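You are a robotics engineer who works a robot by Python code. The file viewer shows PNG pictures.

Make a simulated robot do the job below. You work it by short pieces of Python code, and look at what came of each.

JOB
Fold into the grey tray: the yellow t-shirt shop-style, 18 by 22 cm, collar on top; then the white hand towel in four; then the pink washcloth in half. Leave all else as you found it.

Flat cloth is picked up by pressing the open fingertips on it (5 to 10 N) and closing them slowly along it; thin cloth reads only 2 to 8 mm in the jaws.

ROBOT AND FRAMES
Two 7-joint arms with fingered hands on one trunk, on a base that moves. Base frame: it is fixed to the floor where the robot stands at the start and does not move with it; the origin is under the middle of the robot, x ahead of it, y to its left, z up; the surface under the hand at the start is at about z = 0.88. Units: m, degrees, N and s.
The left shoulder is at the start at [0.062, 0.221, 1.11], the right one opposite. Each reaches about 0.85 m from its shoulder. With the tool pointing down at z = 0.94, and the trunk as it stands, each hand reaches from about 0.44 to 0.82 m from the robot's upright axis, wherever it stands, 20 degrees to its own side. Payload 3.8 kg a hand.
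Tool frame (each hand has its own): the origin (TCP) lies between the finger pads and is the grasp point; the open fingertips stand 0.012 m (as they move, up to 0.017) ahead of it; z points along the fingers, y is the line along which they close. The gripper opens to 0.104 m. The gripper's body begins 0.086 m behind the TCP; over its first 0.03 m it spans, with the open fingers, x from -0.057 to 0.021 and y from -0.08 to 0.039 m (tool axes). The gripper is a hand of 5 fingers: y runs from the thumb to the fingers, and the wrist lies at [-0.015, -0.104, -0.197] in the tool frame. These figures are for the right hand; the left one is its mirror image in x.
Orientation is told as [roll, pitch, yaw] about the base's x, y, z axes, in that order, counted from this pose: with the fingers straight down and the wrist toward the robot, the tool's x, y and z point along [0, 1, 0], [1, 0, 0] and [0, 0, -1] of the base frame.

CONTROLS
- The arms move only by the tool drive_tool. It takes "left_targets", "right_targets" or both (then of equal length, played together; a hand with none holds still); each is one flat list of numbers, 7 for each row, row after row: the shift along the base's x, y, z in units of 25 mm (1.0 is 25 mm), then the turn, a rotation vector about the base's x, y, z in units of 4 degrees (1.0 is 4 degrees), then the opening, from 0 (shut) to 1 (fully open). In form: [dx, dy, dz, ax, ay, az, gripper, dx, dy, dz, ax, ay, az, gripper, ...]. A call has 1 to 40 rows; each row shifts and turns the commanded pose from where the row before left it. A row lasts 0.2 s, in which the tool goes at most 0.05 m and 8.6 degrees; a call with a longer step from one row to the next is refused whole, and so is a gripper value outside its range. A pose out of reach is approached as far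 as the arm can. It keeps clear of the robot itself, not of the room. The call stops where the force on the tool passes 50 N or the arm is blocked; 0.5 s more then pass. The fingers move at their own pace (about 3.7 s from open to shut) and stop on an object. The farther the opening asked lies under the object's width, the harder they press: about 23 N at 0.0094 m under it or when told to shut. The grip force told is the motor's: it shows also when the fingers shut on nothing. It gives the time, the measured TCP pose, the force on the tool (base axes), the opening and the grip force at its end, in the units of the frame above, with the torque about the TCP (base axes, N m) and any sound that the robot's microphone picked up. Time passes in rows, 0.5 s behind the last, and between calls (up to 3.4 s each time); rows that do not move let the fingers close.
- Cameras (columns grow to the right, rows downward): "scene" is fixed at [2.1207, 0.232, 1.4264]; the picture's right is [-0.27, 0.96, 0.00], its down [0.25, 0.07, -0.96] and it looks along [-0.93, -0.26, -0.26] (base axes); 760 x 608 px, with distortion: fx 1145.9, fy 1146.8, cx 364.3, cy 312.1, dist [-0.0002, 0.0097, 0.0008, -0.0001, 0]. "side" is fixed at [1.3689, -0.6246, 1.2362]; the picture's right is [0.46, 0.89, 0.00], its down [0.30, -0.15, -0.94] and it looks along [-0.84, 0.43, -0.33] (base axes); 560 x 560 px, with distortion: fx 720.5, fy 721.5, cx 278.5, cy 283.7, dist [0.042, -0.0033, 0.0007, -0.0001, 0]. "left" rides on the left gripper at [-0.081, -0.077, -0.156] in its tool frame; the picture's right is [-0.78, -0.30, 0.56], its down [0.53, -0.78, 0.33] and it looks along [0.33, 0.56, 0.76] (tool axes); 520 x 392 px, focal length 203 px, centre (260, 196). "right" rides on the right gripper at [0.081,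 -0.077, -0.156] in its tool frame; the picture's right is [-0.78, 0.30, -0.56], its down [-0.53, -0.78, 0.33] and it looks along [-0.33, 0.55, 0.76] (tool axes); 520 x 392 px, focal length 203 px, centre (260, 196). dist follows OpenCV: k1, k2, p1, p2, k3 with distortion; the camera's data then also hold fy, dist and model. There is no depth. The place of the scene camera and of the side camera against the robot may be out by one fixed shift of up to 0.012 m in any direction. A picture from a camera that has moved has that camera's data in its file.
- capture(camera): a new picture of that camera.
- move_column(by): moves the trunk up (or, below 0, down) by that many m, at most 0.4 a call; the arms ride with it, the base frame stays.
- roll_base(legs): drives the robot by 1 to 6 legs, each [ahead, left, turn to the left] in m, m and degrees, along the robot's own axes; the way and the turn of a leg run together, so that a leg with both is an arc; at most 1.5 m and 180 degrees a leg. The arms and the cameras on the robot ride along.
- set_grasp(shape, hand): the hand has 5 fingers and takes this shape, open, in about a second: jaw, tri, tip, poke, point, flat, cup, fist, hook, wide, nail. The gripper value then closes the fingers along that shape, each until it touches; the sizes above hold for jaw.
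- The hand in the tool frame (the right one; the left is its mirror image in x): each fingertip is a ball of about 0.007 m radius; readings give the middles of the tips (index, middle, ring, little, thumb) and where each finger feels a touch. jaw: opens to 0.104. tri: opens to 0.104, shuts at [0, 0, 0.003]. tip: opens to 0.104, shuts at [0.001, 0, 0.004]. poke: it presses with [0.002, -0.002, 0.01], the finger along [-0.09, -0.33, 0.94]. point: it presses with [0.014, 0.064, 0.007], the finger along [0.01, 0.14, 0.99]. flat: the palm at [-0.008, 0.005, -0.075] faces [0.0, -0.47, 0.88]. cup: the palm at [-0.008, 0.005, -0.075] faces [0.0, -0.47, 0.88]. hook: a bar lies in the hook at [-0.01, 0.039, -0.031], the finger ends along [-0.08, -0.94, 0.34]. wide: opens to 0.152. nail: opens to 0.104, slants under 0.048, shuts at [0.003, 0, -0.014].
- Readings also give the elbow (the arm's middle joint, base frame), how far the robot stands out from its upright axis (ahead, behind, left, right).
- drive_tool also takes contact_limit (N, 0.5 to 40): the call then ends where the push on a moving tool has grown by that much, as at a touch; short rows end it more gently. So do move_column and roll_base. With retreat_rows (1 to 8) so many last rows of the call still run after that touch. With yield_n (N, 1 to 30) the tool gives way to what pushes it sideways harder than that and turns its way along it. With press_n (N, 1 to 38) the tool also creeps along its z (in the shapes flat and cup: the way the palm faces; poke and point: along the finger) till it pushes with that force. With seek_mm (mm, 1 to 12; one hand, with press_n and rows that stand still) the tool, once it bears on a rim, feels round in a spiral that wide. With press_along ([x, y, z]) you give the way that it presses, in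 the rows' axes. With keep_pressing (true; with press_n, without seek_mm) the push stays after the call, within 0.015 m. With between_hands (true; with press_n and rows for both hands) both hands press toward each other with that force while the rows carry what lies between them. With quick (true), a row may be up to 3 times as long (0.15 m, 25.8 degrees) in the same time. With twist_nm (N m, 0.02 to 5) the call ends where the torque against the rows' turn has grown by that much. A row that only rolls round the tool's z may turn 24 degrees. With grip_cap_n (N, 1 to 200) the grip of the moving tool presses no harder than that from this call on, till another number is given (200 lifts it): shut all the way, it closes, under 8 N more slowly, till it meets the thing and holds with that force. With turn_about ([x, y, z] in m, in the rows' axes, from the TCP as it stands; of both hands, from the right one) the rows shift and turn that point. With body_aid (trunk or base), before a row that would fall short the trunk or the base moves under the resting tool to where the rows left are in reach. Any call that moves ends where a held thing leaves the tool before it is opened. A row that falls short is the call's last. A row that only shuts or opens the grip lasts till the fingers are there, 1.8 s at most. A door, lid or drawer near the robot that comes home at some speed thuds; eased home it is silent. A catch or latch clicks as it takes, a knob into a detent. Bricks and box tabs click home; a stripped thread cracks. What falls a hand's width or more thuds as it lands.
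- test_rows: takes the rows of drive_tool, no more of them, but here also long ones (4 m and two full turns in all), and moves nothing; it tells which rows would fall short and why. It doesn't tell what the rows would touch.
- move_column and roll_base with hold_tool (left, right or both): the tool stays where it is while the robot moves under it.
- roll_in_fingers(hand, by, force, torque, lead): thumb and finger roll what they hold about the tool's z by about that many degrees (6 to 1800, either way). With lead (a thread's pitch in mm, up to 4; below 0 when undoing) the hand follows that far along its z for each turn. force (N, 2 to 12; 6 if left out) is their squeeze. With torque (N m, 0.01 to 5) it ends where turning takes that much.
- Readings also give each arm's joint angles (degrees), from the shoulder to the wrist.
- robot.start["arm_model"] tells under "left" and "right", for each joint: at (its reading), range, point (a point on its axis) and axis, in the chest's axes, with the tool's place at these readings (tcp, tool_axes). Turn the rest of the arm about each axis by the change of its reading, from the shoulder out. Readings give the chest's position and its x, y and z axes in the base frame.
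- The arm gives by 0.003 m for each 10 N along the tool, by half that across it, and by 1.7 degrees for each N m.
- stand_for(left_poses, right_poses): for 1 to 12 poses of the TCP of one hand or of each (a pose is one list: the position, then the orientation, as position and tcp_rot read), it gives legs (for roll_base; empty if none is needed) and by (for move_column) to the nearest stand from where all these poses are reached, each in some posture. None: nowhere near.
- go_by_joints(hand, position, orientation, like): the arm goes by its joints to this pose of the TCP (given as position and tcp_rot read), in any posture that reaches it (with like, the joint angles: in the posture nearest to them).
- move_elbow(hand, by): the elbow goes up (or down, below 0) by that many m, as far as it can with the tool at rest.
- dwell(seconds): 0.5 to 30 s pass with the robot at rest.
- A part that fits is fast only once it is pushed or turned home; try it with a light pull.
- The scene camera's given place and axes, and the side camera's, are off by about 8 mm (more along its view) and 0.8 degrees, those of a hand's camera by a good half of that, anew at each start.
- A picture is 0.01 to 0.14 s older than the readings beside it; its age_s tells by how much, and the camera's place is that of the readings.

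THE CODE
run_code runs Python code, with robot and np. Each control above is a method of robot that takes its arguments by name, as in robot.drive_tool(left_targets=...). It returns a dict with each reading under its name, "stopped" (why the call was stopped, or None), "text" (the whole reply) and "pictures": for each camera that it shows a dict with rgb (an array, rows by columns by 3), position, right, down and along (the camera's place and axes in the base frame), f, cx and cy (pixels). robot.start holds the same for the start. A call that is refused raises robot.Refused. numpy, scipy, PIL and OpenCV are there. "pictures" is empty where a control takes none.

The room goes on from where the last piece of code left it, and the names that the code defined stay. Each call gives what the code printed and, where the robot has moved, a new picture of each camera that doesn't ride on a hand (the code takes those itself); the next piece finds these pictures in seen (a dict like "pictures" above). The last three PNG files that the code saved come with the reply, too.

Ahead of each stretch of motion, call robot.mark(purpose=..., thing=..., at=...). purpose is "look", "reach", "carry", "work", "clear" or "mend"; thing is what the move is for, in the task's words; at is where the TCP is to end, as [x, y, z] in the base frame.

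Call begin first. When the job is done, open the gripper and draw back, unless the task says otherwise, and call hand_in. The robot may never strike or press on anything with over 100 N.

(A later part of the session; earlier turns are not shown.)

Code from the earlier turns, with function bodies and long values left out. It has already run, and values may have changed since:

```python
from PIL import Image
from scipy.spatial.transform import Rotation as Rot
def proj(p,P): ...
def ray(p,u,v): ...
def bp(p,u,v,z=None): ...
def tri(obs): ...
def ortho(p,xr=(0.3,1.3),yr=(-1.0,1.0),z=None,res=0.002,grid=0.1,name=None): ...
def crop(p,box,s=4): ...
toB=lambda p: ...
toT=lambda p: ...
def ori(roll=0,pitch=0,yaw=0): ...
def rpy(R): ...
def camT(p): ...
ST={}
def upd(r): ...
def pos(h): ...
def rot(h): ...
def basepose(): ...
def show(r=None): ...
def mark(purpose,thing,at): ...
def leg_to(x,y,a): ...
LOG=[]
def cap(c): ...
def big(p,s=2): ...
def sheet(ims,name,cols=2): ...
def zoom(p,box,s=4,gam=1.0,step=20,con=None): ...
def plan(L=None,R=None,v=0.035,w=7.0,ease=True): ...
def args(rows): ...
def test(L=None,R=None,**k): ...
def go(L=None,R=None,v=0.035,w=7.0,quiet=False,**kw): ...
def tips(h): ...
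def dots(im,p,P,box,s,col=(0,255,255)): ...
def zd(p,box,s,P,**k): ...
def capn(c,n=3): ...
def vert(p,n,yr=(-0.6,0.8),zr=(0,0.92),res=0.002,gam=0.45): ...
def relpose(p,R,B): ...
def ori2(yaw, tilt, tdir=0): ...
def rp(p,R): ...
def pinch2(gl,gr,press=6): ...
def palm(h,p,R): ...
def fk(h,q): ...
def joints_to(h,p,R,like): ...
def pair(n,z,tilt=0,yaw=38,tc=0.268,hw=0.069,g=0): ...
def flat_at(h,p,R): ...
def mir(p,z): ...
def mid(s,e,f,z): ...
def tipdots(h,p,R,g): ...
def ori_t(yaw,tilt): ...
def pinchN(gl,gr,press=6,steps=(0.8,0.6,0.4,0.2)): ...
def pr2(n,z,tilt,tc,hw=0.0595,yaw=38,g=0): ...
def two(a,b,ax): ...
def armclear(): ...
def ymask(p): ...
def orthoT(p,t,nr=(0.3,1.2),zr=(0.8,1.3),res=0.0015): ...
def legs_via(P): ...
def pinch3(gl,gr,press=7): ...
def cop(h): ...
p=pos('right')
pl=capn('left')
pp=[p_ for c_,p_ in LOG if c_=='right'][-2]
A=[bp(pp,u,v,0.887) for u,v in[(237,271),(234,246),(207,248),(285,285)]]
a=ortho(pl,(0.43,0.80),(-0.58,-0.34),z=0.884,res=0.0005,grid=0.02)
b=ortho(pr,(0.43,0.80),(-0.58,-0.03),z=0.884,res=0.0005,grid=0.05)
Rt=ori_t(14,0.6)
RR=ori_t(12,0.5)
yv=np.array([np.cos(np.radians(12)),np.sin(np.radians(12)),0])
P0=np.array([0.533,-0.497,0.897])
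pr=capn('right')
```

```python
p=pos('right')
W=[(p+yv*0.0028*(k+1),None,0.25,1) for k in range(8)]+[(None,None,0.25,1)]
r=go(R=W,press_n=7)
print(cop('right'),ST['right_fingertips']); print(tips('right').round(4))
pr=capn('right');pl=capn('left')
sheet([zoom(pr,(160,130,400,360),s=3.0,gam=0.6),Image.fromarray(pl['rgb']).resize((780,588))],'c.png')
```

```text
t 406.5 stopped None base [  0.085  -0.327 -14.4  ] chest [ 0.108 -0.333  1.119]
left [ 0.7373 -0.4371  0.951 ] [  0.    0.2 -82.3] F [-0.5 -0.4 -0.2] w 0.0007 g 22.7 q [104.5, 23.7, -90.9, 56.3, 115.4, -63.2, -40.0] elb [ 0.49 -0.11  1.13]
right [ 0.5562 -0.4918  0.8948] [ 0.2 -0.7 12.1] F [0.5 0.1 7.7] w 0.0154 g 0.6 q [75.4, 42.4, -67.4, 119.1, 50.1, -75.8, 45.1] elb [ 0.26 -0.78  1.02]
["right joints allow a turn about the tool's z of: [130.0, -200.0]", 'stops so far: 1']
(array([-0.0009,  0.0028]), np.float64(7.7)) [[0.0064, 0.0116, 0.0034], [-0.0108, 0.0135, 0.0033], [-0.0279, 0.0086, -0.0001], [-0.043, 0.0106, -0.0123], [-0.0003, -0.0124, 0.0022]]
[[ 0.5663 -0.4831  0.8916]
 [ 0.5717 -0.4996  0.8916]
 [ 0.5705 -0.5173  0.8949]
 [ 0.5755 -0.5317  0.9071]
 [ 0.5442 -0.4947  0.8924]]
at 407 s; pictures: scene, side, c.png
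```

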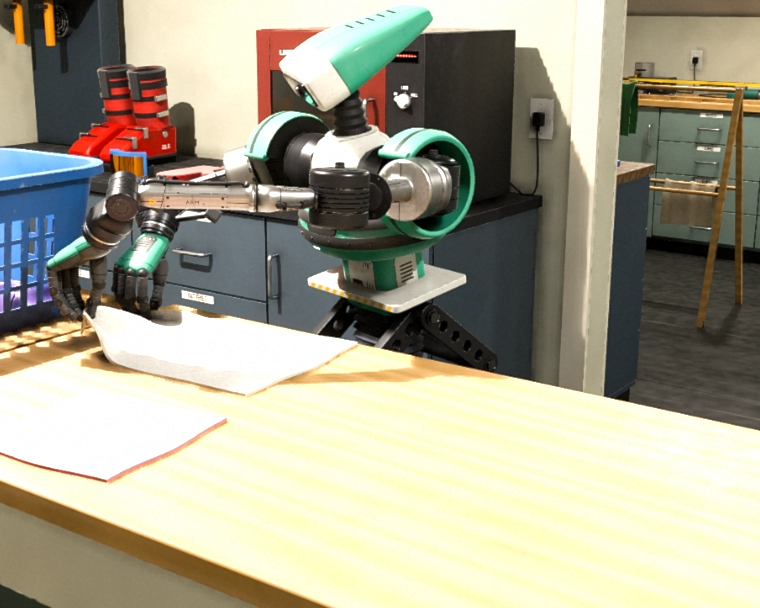

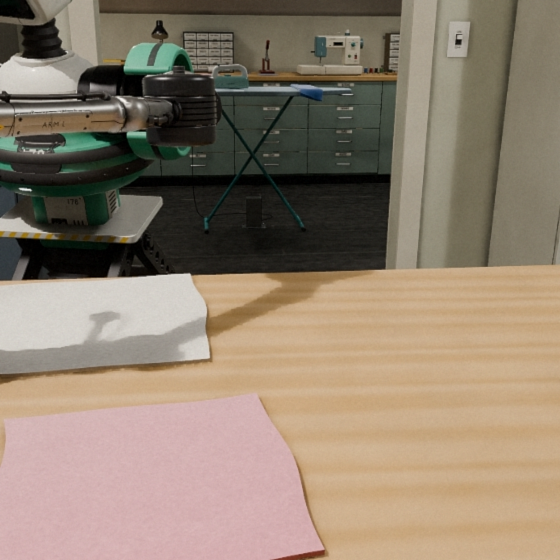

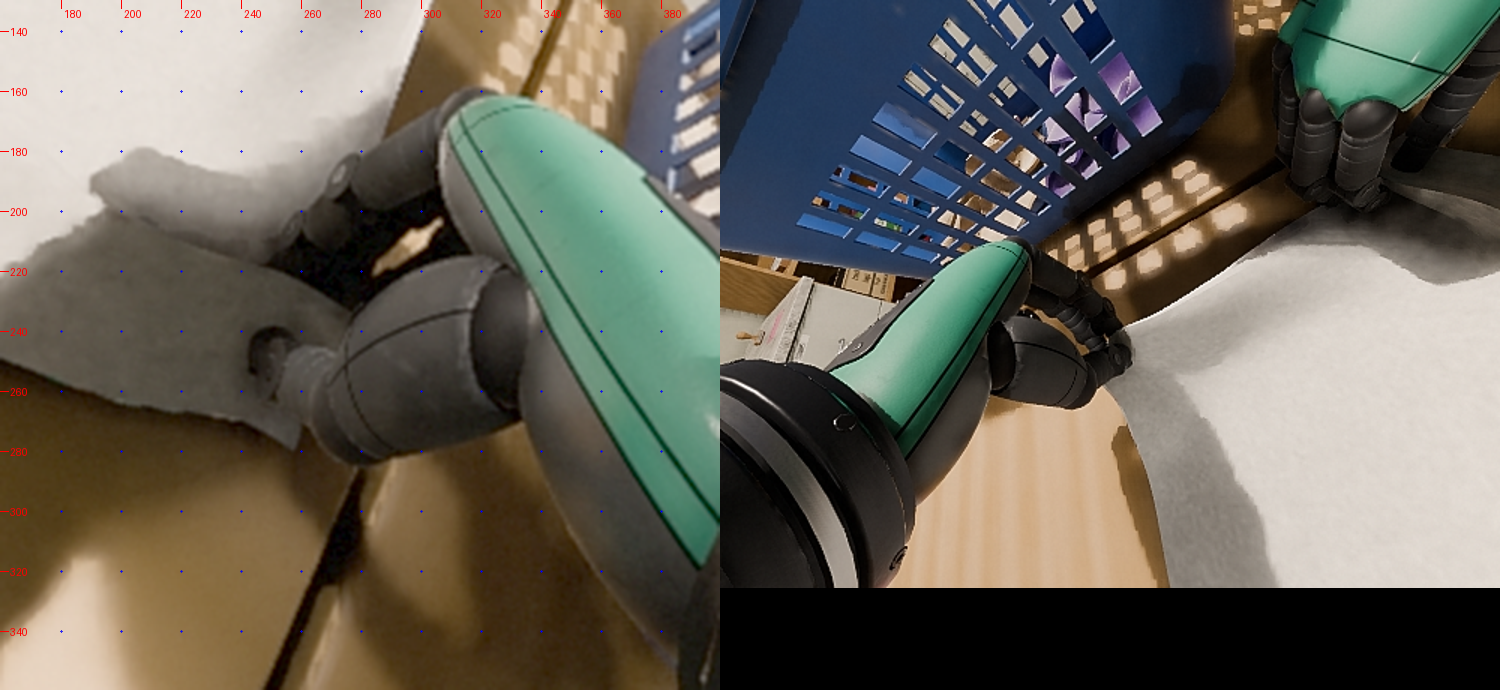

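```python
p=pos('right')
r=go(R=[(p+yv*0.003,None,0.0,1),(p+yv*0.006,None,0.0,1),(None,None,0.0,3)],press_n=6)
print(cop('right'),ST['right_fingertips'])
if not r['stopped']:
    mark('work','white hand towel',(0.565,-0.28,1.04))
    r=go(R=[((0.563,-0.487,0.92),None,0,3),((0.563,-0.476,0.955),None,0,2)])
    print(ST['right_fingertips'])
pr=capn('right');pl=capn('left')
sheet([Image.fromarray(pr['rgb']).resize((780,588)),Image.fromarray(pl['rgb']).resize((780,588))],'c.png')
```

```text
t 408.1 stopped None base [  0.085  -0.327 -14.4  ] chest [ 0.108 -0.333  1.119]
left [ 0.7371 -0.4374  0.9511] [  0.    0.2 -82.3] F [-0.1 -0.4 -0.2] w 0.0007 g 22.6 q [104.5, 23.7, -90.9, 56.3, 115.4, -63.2, -40.1] elb [ 0.49 -0.11  1.13]
right [ 0.5612 -0.4915  0.8951] [ 0.2 -0.7 12.1] F [-1.  -0.6  7.3] w 0.0063 g 23.3 q [75.7, 41.6, -67.4, 117.8, 50.2, -75.7, 44.6] elb [ 0.26 -0.78  1.02]
['left_mean force: [-0.33, -0.36, -0.06]', 'right_mean force: [-1.51, -0.1, 6.07]', "right joints allow a turn about the tool's z of: [130.0, -200.0]", 'stops so far: 1']
(array([-0.0014,  0.0002]), np.float64(7.3)) [[0.0071, 0.0084, 0.0036], [-0.0107, 0.0096, 0.0036], [-0.0283, 0.0035, 0.0001], [-0.0432, 0.0069, -0.0115], [0.001, -0.0064, 0.0007]]
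t 409.8 stopped None base [  0.085  -0.327 -14.4  ] chest [ 0.108 -0.333  1.119]
left [ 0.7378 -0.4375  0.9506] [  0.    0.2 -82.3] F [ 0.  -0.6 -0.1] w 0.0007 g 23.1 q [104.5, 23.7, -90.9, 56.3, 115.4, -63.2, -40.0] elb [ 0.49 -0.11  1.13]
right [ 0.5635 -0.4762  0.9507] [ 0.3 -0.4 12.1] F [-0.1  0.1 -0.1] w 0.0021 g 23.2 q [81.2, 37.3, -63.7, 116.7, 55.5, -82.8, 44.9] elb [ 0.28 -0.77  1.04]
["right joints allow a turn about the tool's z of: [140.0, -190.0]", 'stops so far: 1']
[[0.005, 0.008, 0.0045], [-0.0119, 0.0084, 0.0043], [-0.0278, 0.002, 0.0005], [-0.0438, 0.0043, -0.012], [0.0012, -0.0076, 0.0019]]
at 410 s; pictures: scene, side, c.png
```

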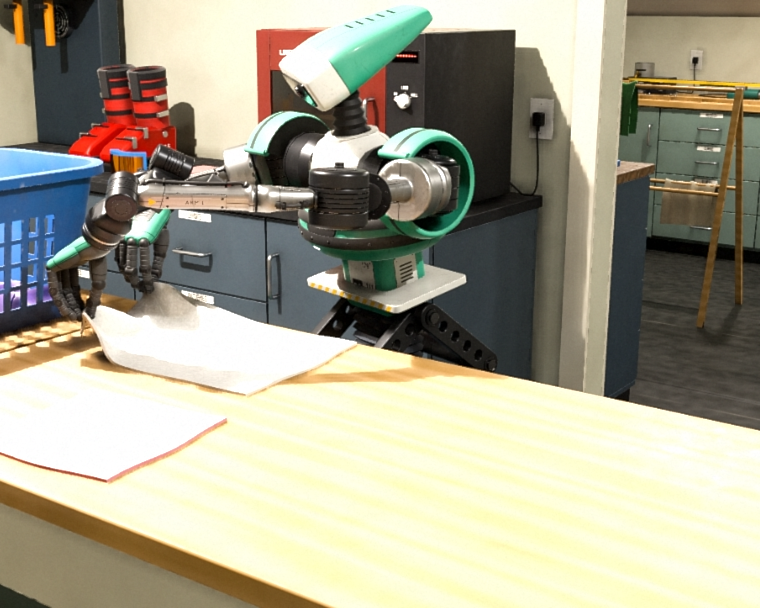

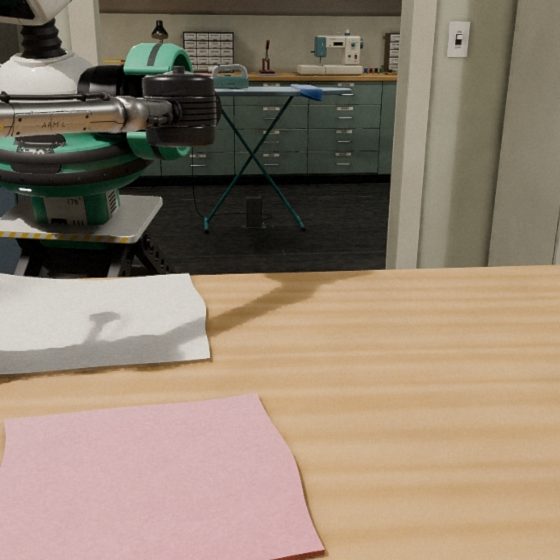

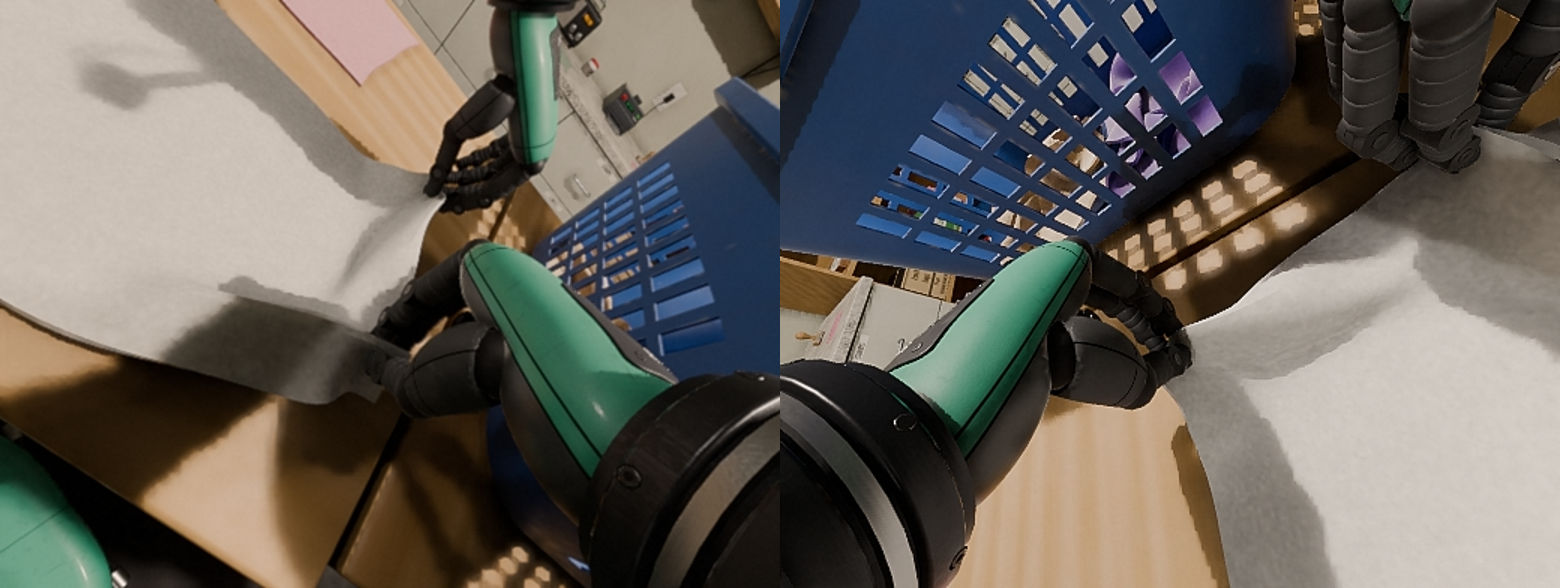

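```python
RR=rot('right'); RL=rot('left')
L1=[((0.738,-0.42,0.99),RL,0),((0.738,-0.385,1.015),RL,0)]
R1=[((0.558,-0.445,1.0),RR,0),((0.553,-0.395,1.035),RR,0)]
test(L=L1+[((0.738,-0.335,0.98),RL,0),((0.738,-0.28,0.915),RL,0)],R=R1+[((0.55,-0.325,1.0),RR,0),((0.55,-0.262,0.915),RR,0)])
b=basepose(); print(leg_to(b[0],b[1]+0.15,b[2]))
```

```text
11 rows: every row is in reach
left fingertips at the last pose, as now bent (base frame): [[0.583, -0.531, 0.911], [0.599, -0.527, 0.909], [0.619, -0.528, 0.915], [0.633, -0.534, 0.927], [0.589, -0.514, 0.913]]
right fingertips at the last pose, as now bent (base frame): [[0.431, -0.434, 0.911], [0.43, -0.45, 0.91], [0.42, -0.466, 0.915], [0.419, -0.481, 0.927], [0.416, -0.436, 0.913]]
[-0.03730348307472821, 0.14528747416929466, 0.0]
at 410 s; pictures: scene, side
```

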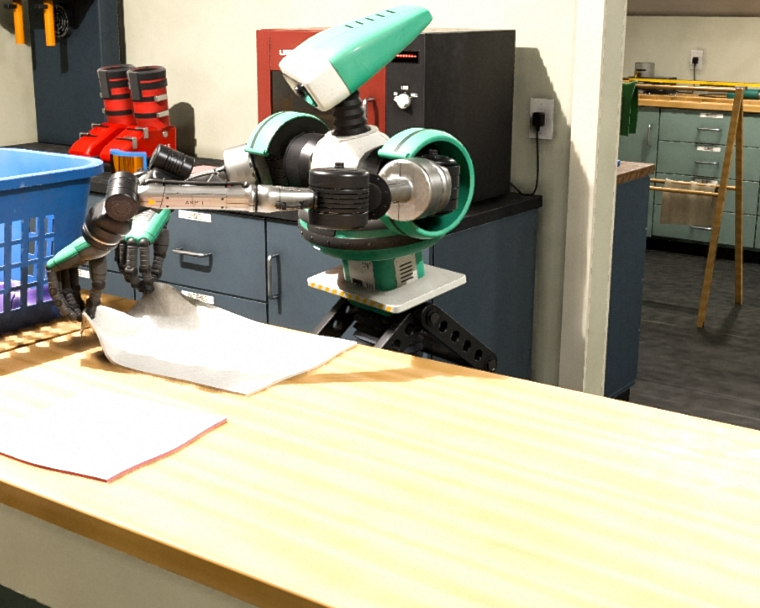

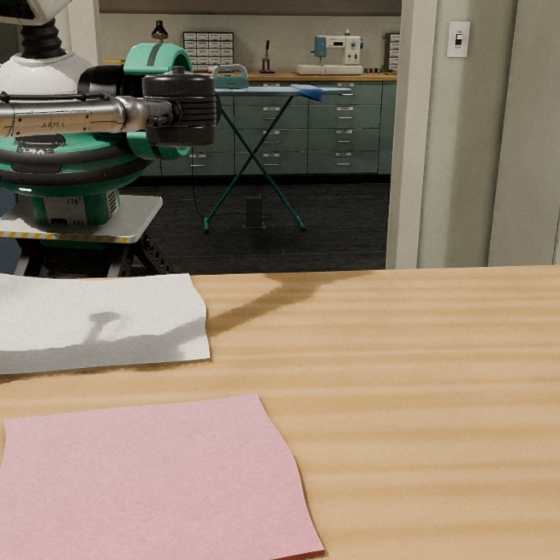

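```python
mark('work','white hand towel',(0.55,-0.245,1.03))
r=go(L=L1,R=R1,v=0.025)
if not r['stopped']:
    b=basepose(); r=upd(robot.roll_base(legs=[leg_to(b[0],b[1]+0.145,b[2])])); show()
pr=capn('right');pl=capn('left')
sheet([Image.fromarray(pr['rgb']).resize((780,588)),Image.fromarray(pl['rgb']).resize((780,588))],'c.png')
```

```text
t 411.9 stopped None base [  0.085  -0.327 -14.4  ] chest [ 0.108 -0.333  1.12 ]
left [ 0.7378 -0.3852  1.0144] [  0.    0.2 -82.4] F [-0.1 -0.3  0.1] w 0.0007 g 23.1 q [109.0, 30.8, -87.2, 60.2, 115.8, -70.9, -39.8] elb [ 0.49 -0.08  1.15]
right [ 0.553  -0.3944  1.0352] [-0.  -0.5 12.2] F [ 0.1 -0.2 -0.3] w 0.0014 g 23.0 q [92.6, 21.1, -62.3, 110.9, 59.4, -94.9, 52.6] elb [ 0.34 -0.71  1.09]
["left joints allow a turn about the tool's z of: [30.0, -160.0]", "right joints allow a turn about the tool's z of: [140.0, -150.0]", 'stops so far: 1']
t 414.1 stopped None base [  0.086  -0.181 -14.6  ] chest [ 0.11  -0.187  1.12 ]
left [ 0.7395 -0.2402  1.0139] [  0.    0.3 -82.5] F [-0.2 -0.6  0. ] w 0.0007 g 23.6 q [109.0, 30.8, -87.2, 60.2, 115.8, -70.9, -39.8] elb [0.49 0.07 1.15]
right [ 0.5546 -0.2492  1.035 ] [ 0.  -0.5 12.1] F [-0.1 -0.1  0. ] w 0.0014 g 23.4 q [92.5, 21.2, -62.3, 111.0, 59.4, -94.8, 52.6] elb [ 0.34 -0.56  1.09]
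at 415 s; pictures: scene, side, c.png
```

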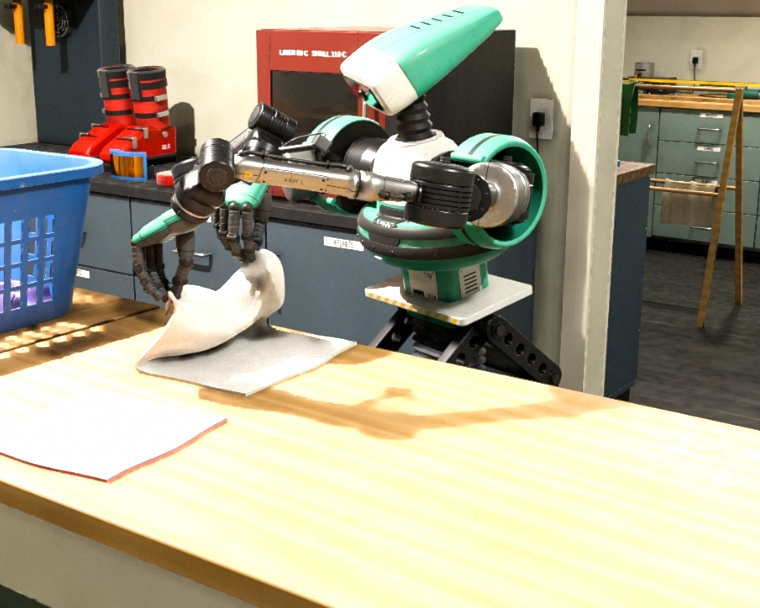

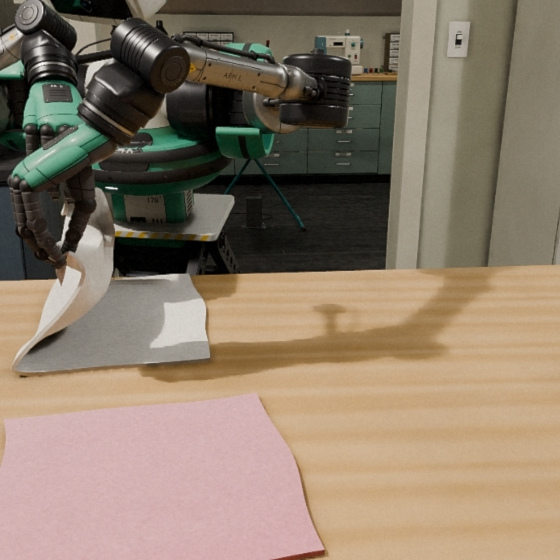

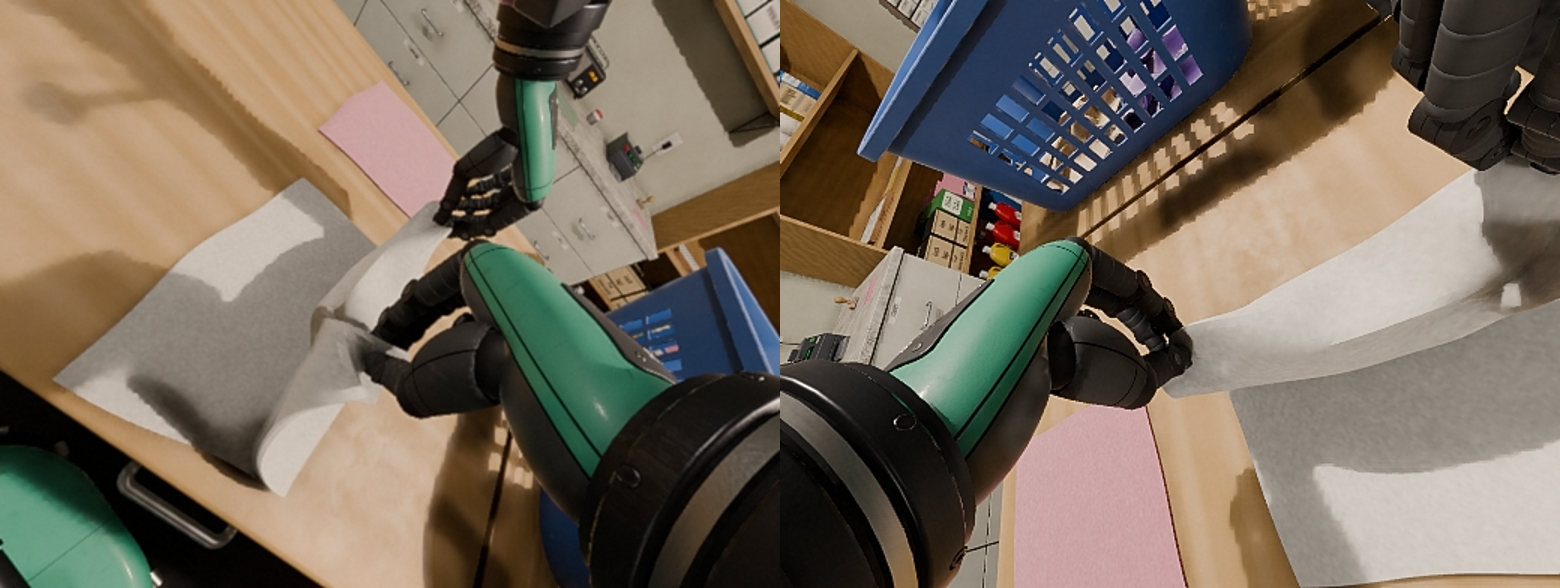

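```python
ps=capn('side');pc=capn('scene')
a=ortho(pr,(0.43,0.80),(-0.40,-0.03),z=0.884,res=0.0006,grid=0.05)
sheet([a,zoom(ps,(0,170,230,390),s=3.2),zoom(pc,(120,220,370,400),s=3.2,gam=1.5),zoom(pr,(130,170,310,345),s=3.5)],'c.png')
for uv in[(15,368),(210,358),(190,274),(112,278)]: print(bp(ps,*uv,0.888).round(3))
for uv in[(137,367),(247,393),(356,342),(272,330)]: print(bp(pc,*uv,0.888).round(3))
def rolln(a): return Rot.from_euler('x',a,degrees=True).as_matrix()
for a_ in(-20,-30,-40,-50):
    print(a_); test(L=[((0.738,-0.16,0.95),rolln(-30)@RL,0)],R=[((0.545,-0.16,0.96),rolln(a_)@RR,0)])
```

```text
[ 0.748 -0.301  0.888]
[ 0.749 -0.087  0.888]
[ 0.44  -0.108  0.888]
[ 0.445 -0.225  0.888]
[ 0.747 -0.309  0.888]
[ 0.739 -0.09   0.888]
[ 0.438 -0.118  0.888]
[ 0.465 -0.277  0.888]
-20
5 rows: every row is in reach
left fingertips at the last pose, as now bent (base frame): [[0.625, -0.419, 0.953], [0.641, -0.417, 0.946], [0.661, -0.416, 0.949], [0.678, -0.416, 0.959], [0.63, -0.403, 0.946]]
right fingertips at the last pose, as now bent (base frame): [[0.462, -0.338, 0.954], [0.461, -0.353, 0.958], [0.451, -0.367, 0.969], [0.453, -0.377, 0.985], [0.447, -0.339, 0.958]]
-30
5 rows: every row is in reach
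left fingertips at the last pose, as now bent (base frame): [[0.625, -0.419, 0.953], [0.641, -0.417, 0.946], [0.661, -0.416, 0.949], [0.678, -0.416, 0.959], [0.63, -0.403, 0.946]]
right fingertips at the last pose, as now bent (base frame): [[0.461, -0.339, 0.953], [0.461, -0.353, 0.96], [0.452, -0.365, 0.973], [0.454, -0.373, 0.991], [0.447, -0.339, 0.958]]
-40
6 rows: every row is in reach
left fingertips at the last pose, as now bent (base frame): [[0.625, -0.419, 0.953], [0.641, -0.416, 0.946], [0.661, -0.416, 0.948], [0.678, -0.416, 0.959], [0.63, -0.403, 0.945]]
right fingertips at the last pose, as now bent (base frame): [[0.461, -0.34, 0.953], [0.46, -0.353, 0.961], [0.453, -0.362, 0.977], [0.456, -0.367, 0.996], [0.446, -0.339, 0.959]]
-50
8 rows: every row is in reach
left fingertips at the last pose, as now bent (base frame): [[0.625, -0.419, 0.953], [0.641, -0.417, 0.946], [0.662, -0.416, 0.949], [0.678, -0.416, 0.959], [0.631, -0.403, 0.946]]
right fingertips at the last pose, as now bent (base frame): [[0.461, -0.341, 0.952], [0.461, -0.352, 0.963], [0.454, -0.359, 0.981], [0.459, -0.361, 0.999], [0.446, -0.339, 0.959]]
at 415 s; pictures: scene, side, c.png
```

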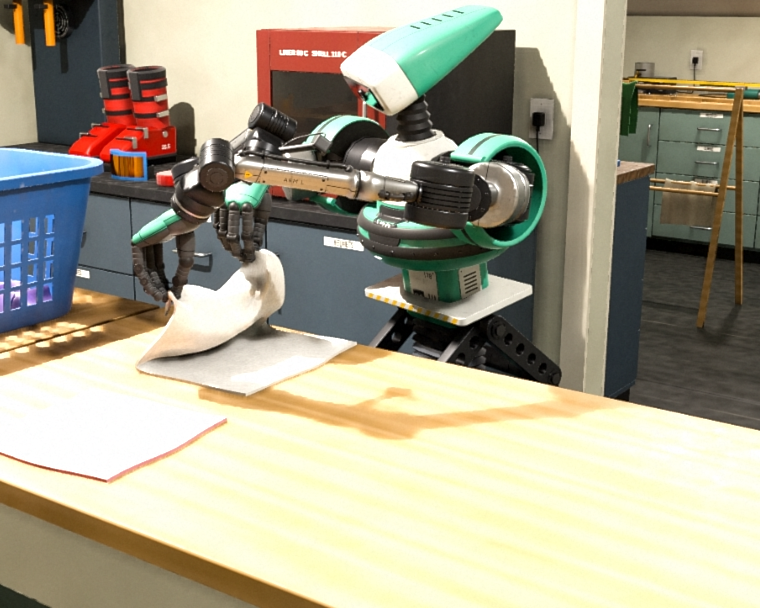

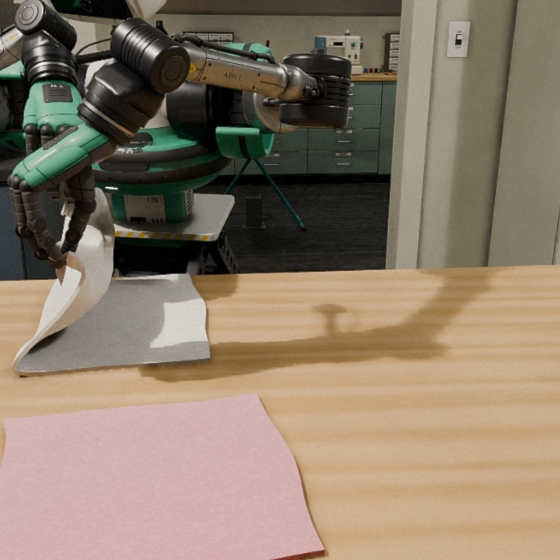

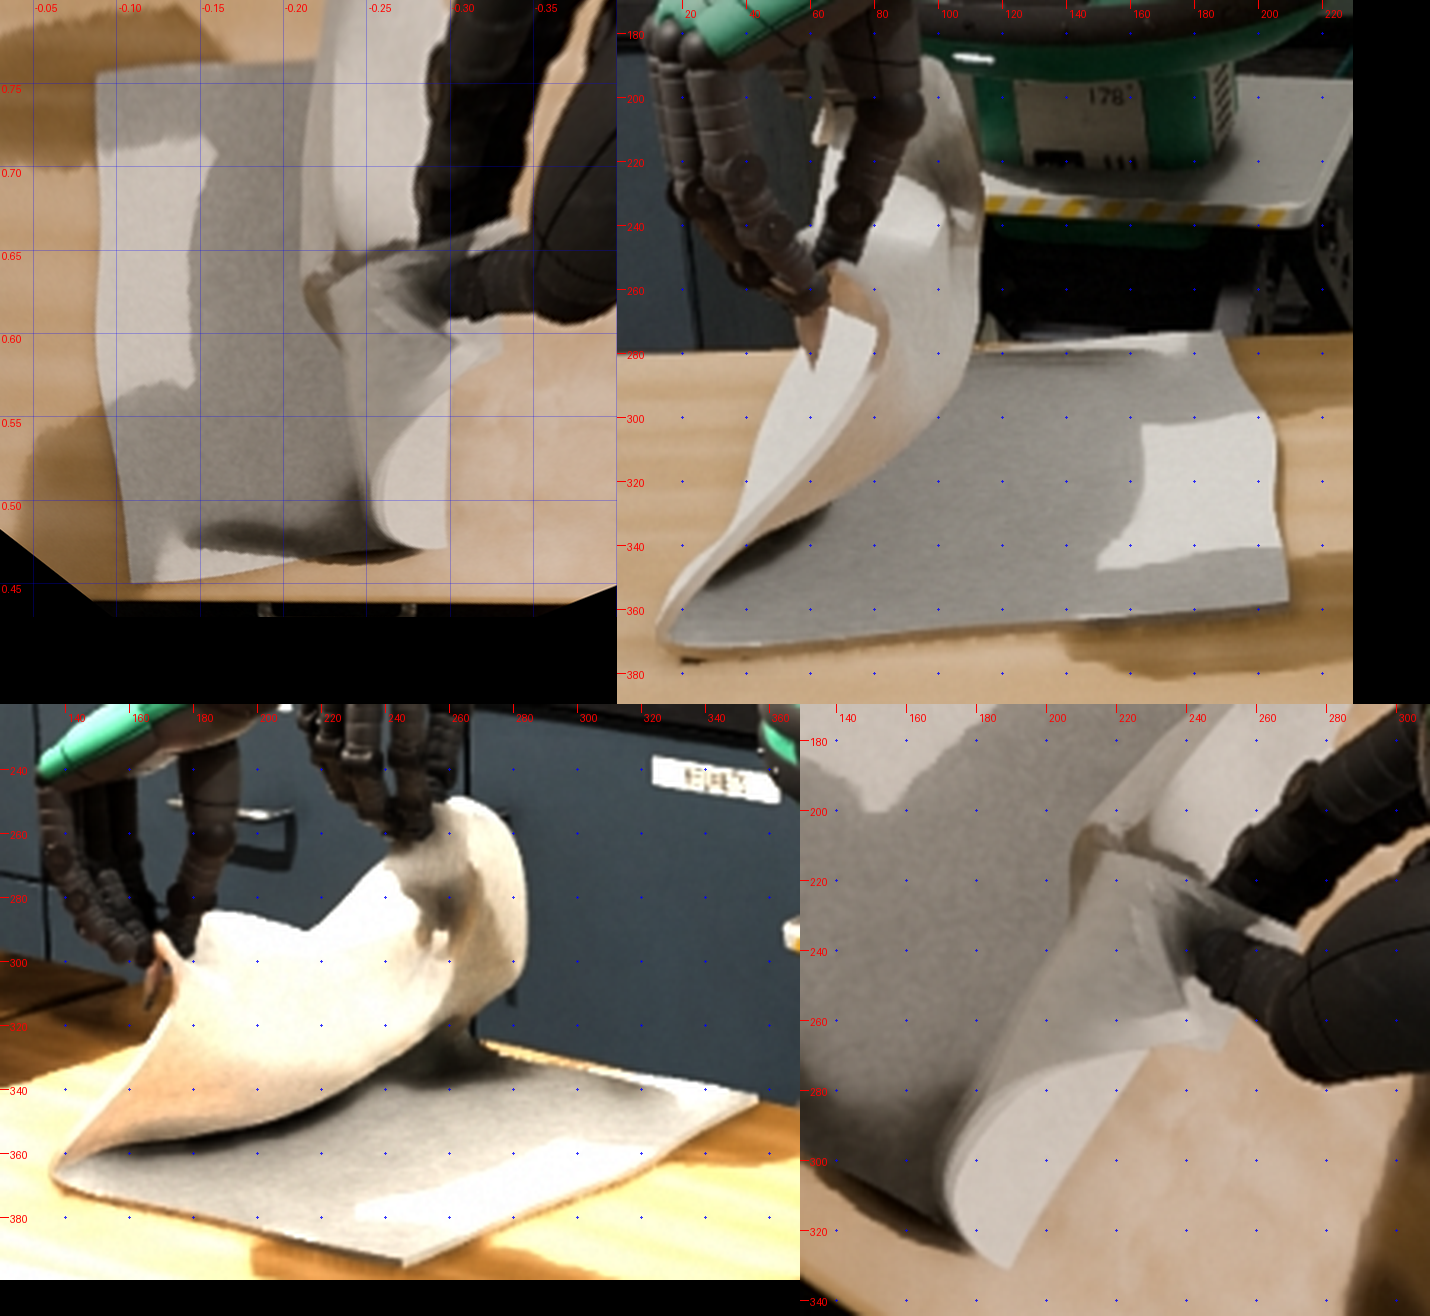

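```python
L2=[((0.738,-0.19,0.985),rolln(-20)@RL,0),((0.738,-0.15,0.935),rolln(-40)@RL,0)]
R2=[((0.55,-0.215,0.998),rolln(-30)@RR,0),((0.547,-0.195,0.958),rolln(-60)@RR,0)]
test(L=L2,R=R2)
for h,W in(('left',L2),('right',R2)):
    sx=1 if h=='right' else -1
    print(h,(np.array(W[-1][0])+W[-1][1]@[0.081*sx,-0.077,-0.156]).round(3),(np.array(W[-1][0])+W[-1][1]@[-0.015*sx,-0.104,-0.197]).round(3))
```

```text
10 rows: every row is in reach
left fingertips at the last pose, as now bent (base frame): [[0.629, -0.409, 0.94], [0.644, -0.408, 0.932], [0.665, -0.407, 0.933], [0.682, -0.405, 0.942], [0.634, -0.394, 0.93]]
right fingertips at the last pose, as now bent (base frame): [[0.449, -0.376, 0.95], [0.45, -0.385, 0.962], [0.444, -0.389, 0.981], [0.45, -0.388, 1.0], [0.435, -0.373, 0.957]]
left [0.647 0.    1.013] [0.739 0.057 1.019]
right [ 0.454 -0.029  0.982] [ 0.447 -0.044  1.089]
at 415 s; pictures: scene, side
```

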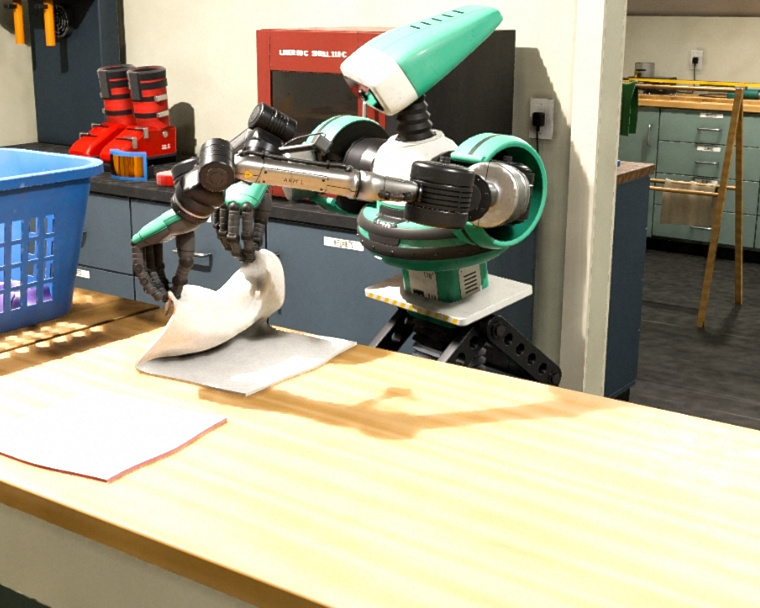

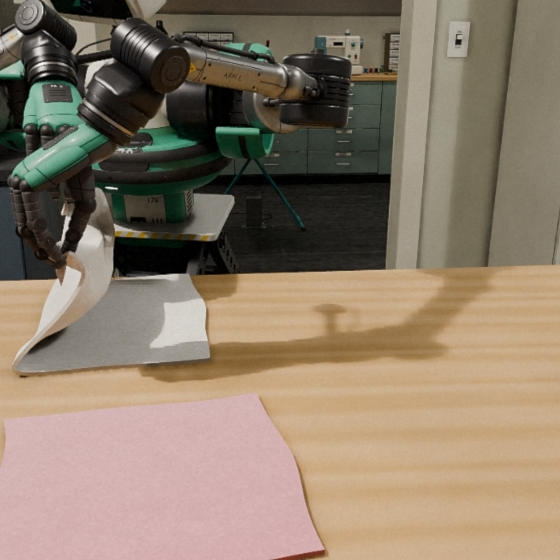

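```python
mark('work','white hand towel',R2[-1][0])
r=go(L=L2,R=R2,v=0.025,w=6)
pr=capn('right');pl=capn('left');ps=capn('side');pc=capn('scene')
sheet([Image.fromarray(pr['rgb']).resize((780,588)),Image.fromarray(pl['rgb']).resize((780,588)),zoom(ps,(0,200,240,390),s=3.2),zoom(pc,(120,250,370,410),s=3.2,gam=1.5)],'c.png')
```

```text
t 417.3 stopped None base [  0.086  -0.181 -14.6  ] chest [ 0.11  -0.186  1.12 ]
left [ 0.7372 -0.1498  0.9353] [ -6.4 -39.5 -79.8] F [-1.3 -2.1 -0.3] w 0.0003 g 22.9 q [71.2, 52.8, -59.7, 69.6, 146.4, -59.0, -77.0] elb [0.43 0.18 1.03]
right [ 0.5457 -0.1947  0.9587] [-59.   10.1   6.6] F [ 0.4 -1.8  1.1] w 0.001 g 22.7 q [110.2, -18.8, -100.7, 81.2, 54.2, -115.2, 44.3] elb [ 0.38 -0.36  1.15]
["left joints allow a turn about the tool's z of: [50.0, -40.0]", "right joints allow a turn about the tool's z of: [10.0, -80.0]", 'stops so far: 1']
at 417 s; pictures: scene, side, c.png
```

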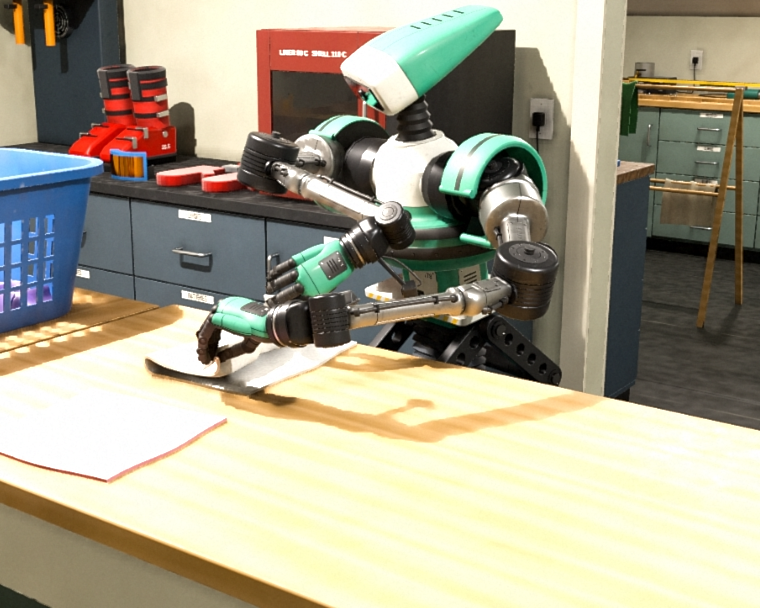

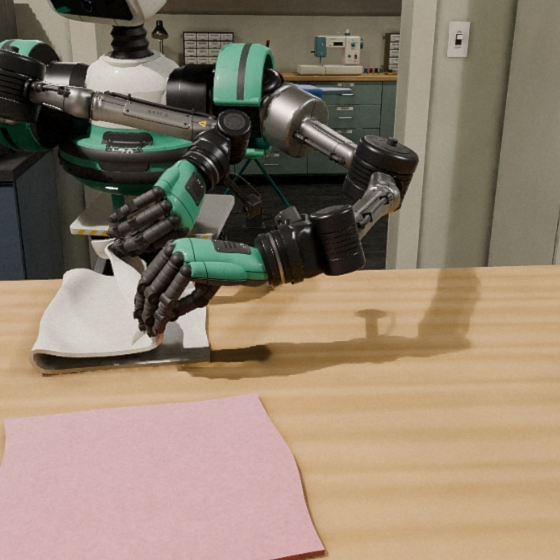

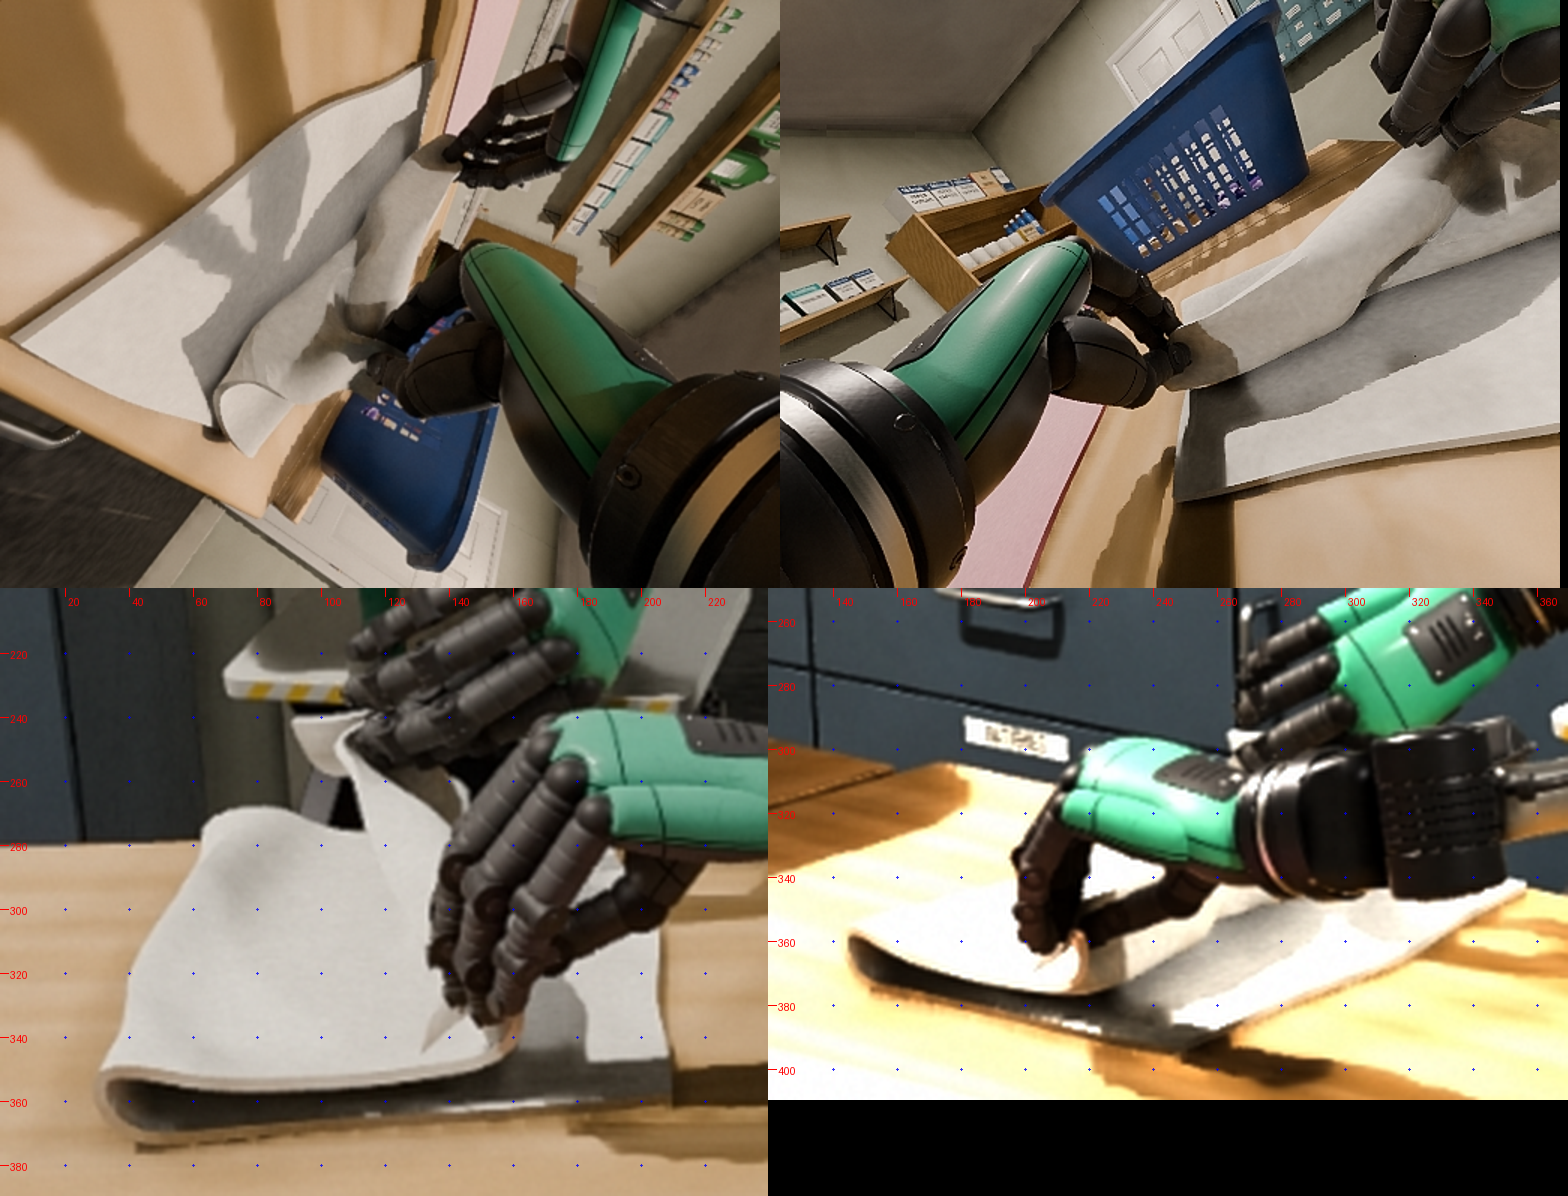

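```python
def onplane(p,u,v,ax,val):
    d=ray(p,u,v); return p['position']+d*(val-p['position'][ax])/d[ax]
print('far profile side'); 
P=np.array([onplane(ps,u,v,0,0.75) for u,v in[(209,359),(120,365),(50,370),(38,367),(32,358),(38,351),(60,351),(100,354),(130,353),(152,348),(161,340),(161,333),(145,332),(131,345)]]); print(P.round(3)); print(np.cumsum(np.linalg.norm(np.diff(P,axis=0),axis=1)).round(3))
P=np.array([onplane(pc,u,v,0,0.742) for u,v in[(247,393),(200,384),(155,373),(147,366),(147,358),(160,362),(180,371),(205,376),(217,373),(219,362),(215,356),(203,369)]]); print(P.round(3)); print(np.cumsum(np.linalg.norm(np.diff(P,axis=0),axis=1)).round(3))
print(tri([(pr,250/1.5,455/1.5),(ps,63,275)]))
print(bp(pr,10/1.5,340/1.5,0.884),bp(pr,432/1.5,62/1.5,0.884),bp(pl,(1178-780)/1.5,500/1.5,0.882))
sheet([zoom(pr,(100,160,300,330),s=4.5,gam=0.8),zoom(pl,(230,60,520,340),s=3,gam=0.8)],'c.png')
```

```text
far profile side
[[ 0.75  -0.089  0.887]
 [ 0.75  -0.188  0.886]
 [ 0.75  -0.264  0.884]
 [ 0.75  -0.277  0.888]
 [ 0.75  -0.282  0.9  ]
 [ 0.75  -0.275  0.908]
 [ 0.75  -0.251  0.906]
 [ 0.75  -0.209  0.9  ]
 [ 0.75  -0.176  0.9  ]
 [ 0.75  -0.152  0.904]
 [ 0.75  -0.141  0.914]
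 [ 0.75  -0.141  0.922]
 [ 0.75  -0.158  0.924]
 [ 0.75  -0.174  0.909]]
[0.099 0.176 0.189 0.201 0.212 0.235 0.278 0.311 0.336 0.349 0.358 0.375 0.397]
[[ 0.742 -0.088  0.889]
 [ 0.742 -0.181  0.885]
 [ 0.742 -0.275  0.883]
 [ 0.742 -0.292  0.891]
 [ 0.742 -0.292  0.904]
 [ 0.742 -0.263  0.903]
 [ 0.742 -0.221  0.897]
 [ 0.742 -0.17   0.899]
 [ 0.742 -0.145  0.908]
 [ 0.742 -0.141  0.926]
 [ 0.742 -0.148  0.934]
 [ 0.742 -0.173  0.909]]
[0.093 0.188 0.207 0.22  0.248 0.29  0.342 0.368 0.386 0.397 0.432]
(array([ 0.4696, -0.2902,  0.9004]), [0.0031429947618580828, 0.0031429947618579392])
[ 0.4493 -0.1097  0.884 ] [ 0.7515 -0.0923  0.884 ] [ 0.7534 -0.0942  0.882 ]
at 417 s; pictures: c.png
```

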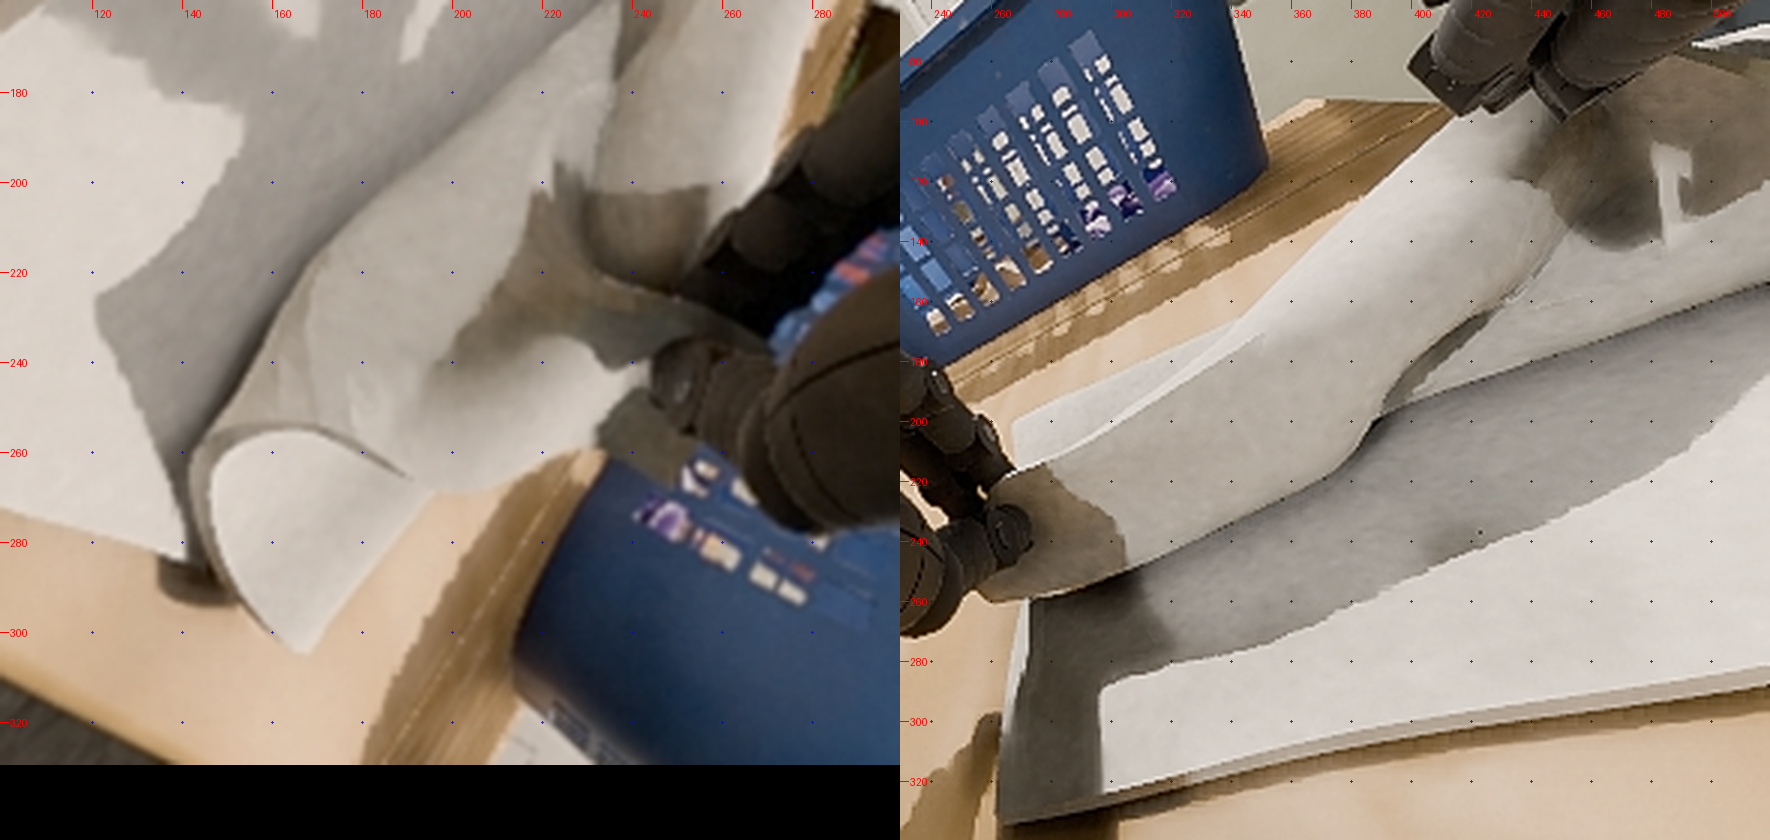

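```python
Rr=rot('right');Rl=rot('left')
L3=[((0.737,-0.16,0.945),Rl,0),((0.737,-0.165,0.95),Rl,0),((0.737,-0.158,0.935),Rl,0)]
R3=[((0.545,-0.23,1.0),Rr,0),((0.543,-0.275,1.025),Rr,0),((0.543,-0.24,0.975),Rr,0)]
test(L=L3,R=R3)
mark('work','white hand towel',R3[-1][0])
r=go(L=L3,R=R3,v=0.022)
pr=capn('right');pl=capn('left');ps=capn('side');pc=capn('scene')
sheet([Image.fromarray(pr['rgb']).resize((780,588)),Image.fromarray(pl['rgb']).resize((780,588)),zoom(ps,(0,200,240,390),s=3.2),zoom(pc,(120,250,370,410),s=3.2,gam=1.5)],'c.png')
```

```text
6 rows: every row is in reach
left fingertips at the last pose, as now bent (base frame): [[0.625, -0.417, 0.94], [0.64, -0.416, 0.932], [0.662, -0.414, 0.933], [0.679, -0.412, 0.942], [0.63, -0.403, 0.93]]
right fingertips at the last pose, as now bent (base frame): [[0.431, -0.419, 0.969], [0.431, -0.427, 0.979], [0.426, -0.43, 0.998], [0.432, -0.429, 1.016], [0.417, -0.415, 0.975]]
t 419.7 stopped None base [  0.086  -0.181 -14.6  ] chest [ 0.109 -0.186  1.12 ]
left [ 0.7373 -0.1578  0.9352] [ -6.4 -39.5 -79.8] F [-2.5 -3.1  0.2] w 0.0 g 23.4 q [69.0, 51.1, -55.9, 69.8, 142.7, -59.0, -75.2] elb [0.43 0.18 1.02]
right [ 0.5443 -0.2399  0.9751] [-59.1  10.2   6.4] F [ 1.6 -1.1  0.7] w 0.0007 g 22.8 q [113.3, -9.8, -100.5, 91.0, 56.0, -115.1, 45.0] elb [ 0.38 -0.4   1.17]
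["left joints allow a turn about the tool's z of: [50.0, -40.0]", "right joints allow a turn about the tool's z of: [30.0, -100.0]", 'stops so far: 1']
at 420 s; pictures: scene, side, c.png
```

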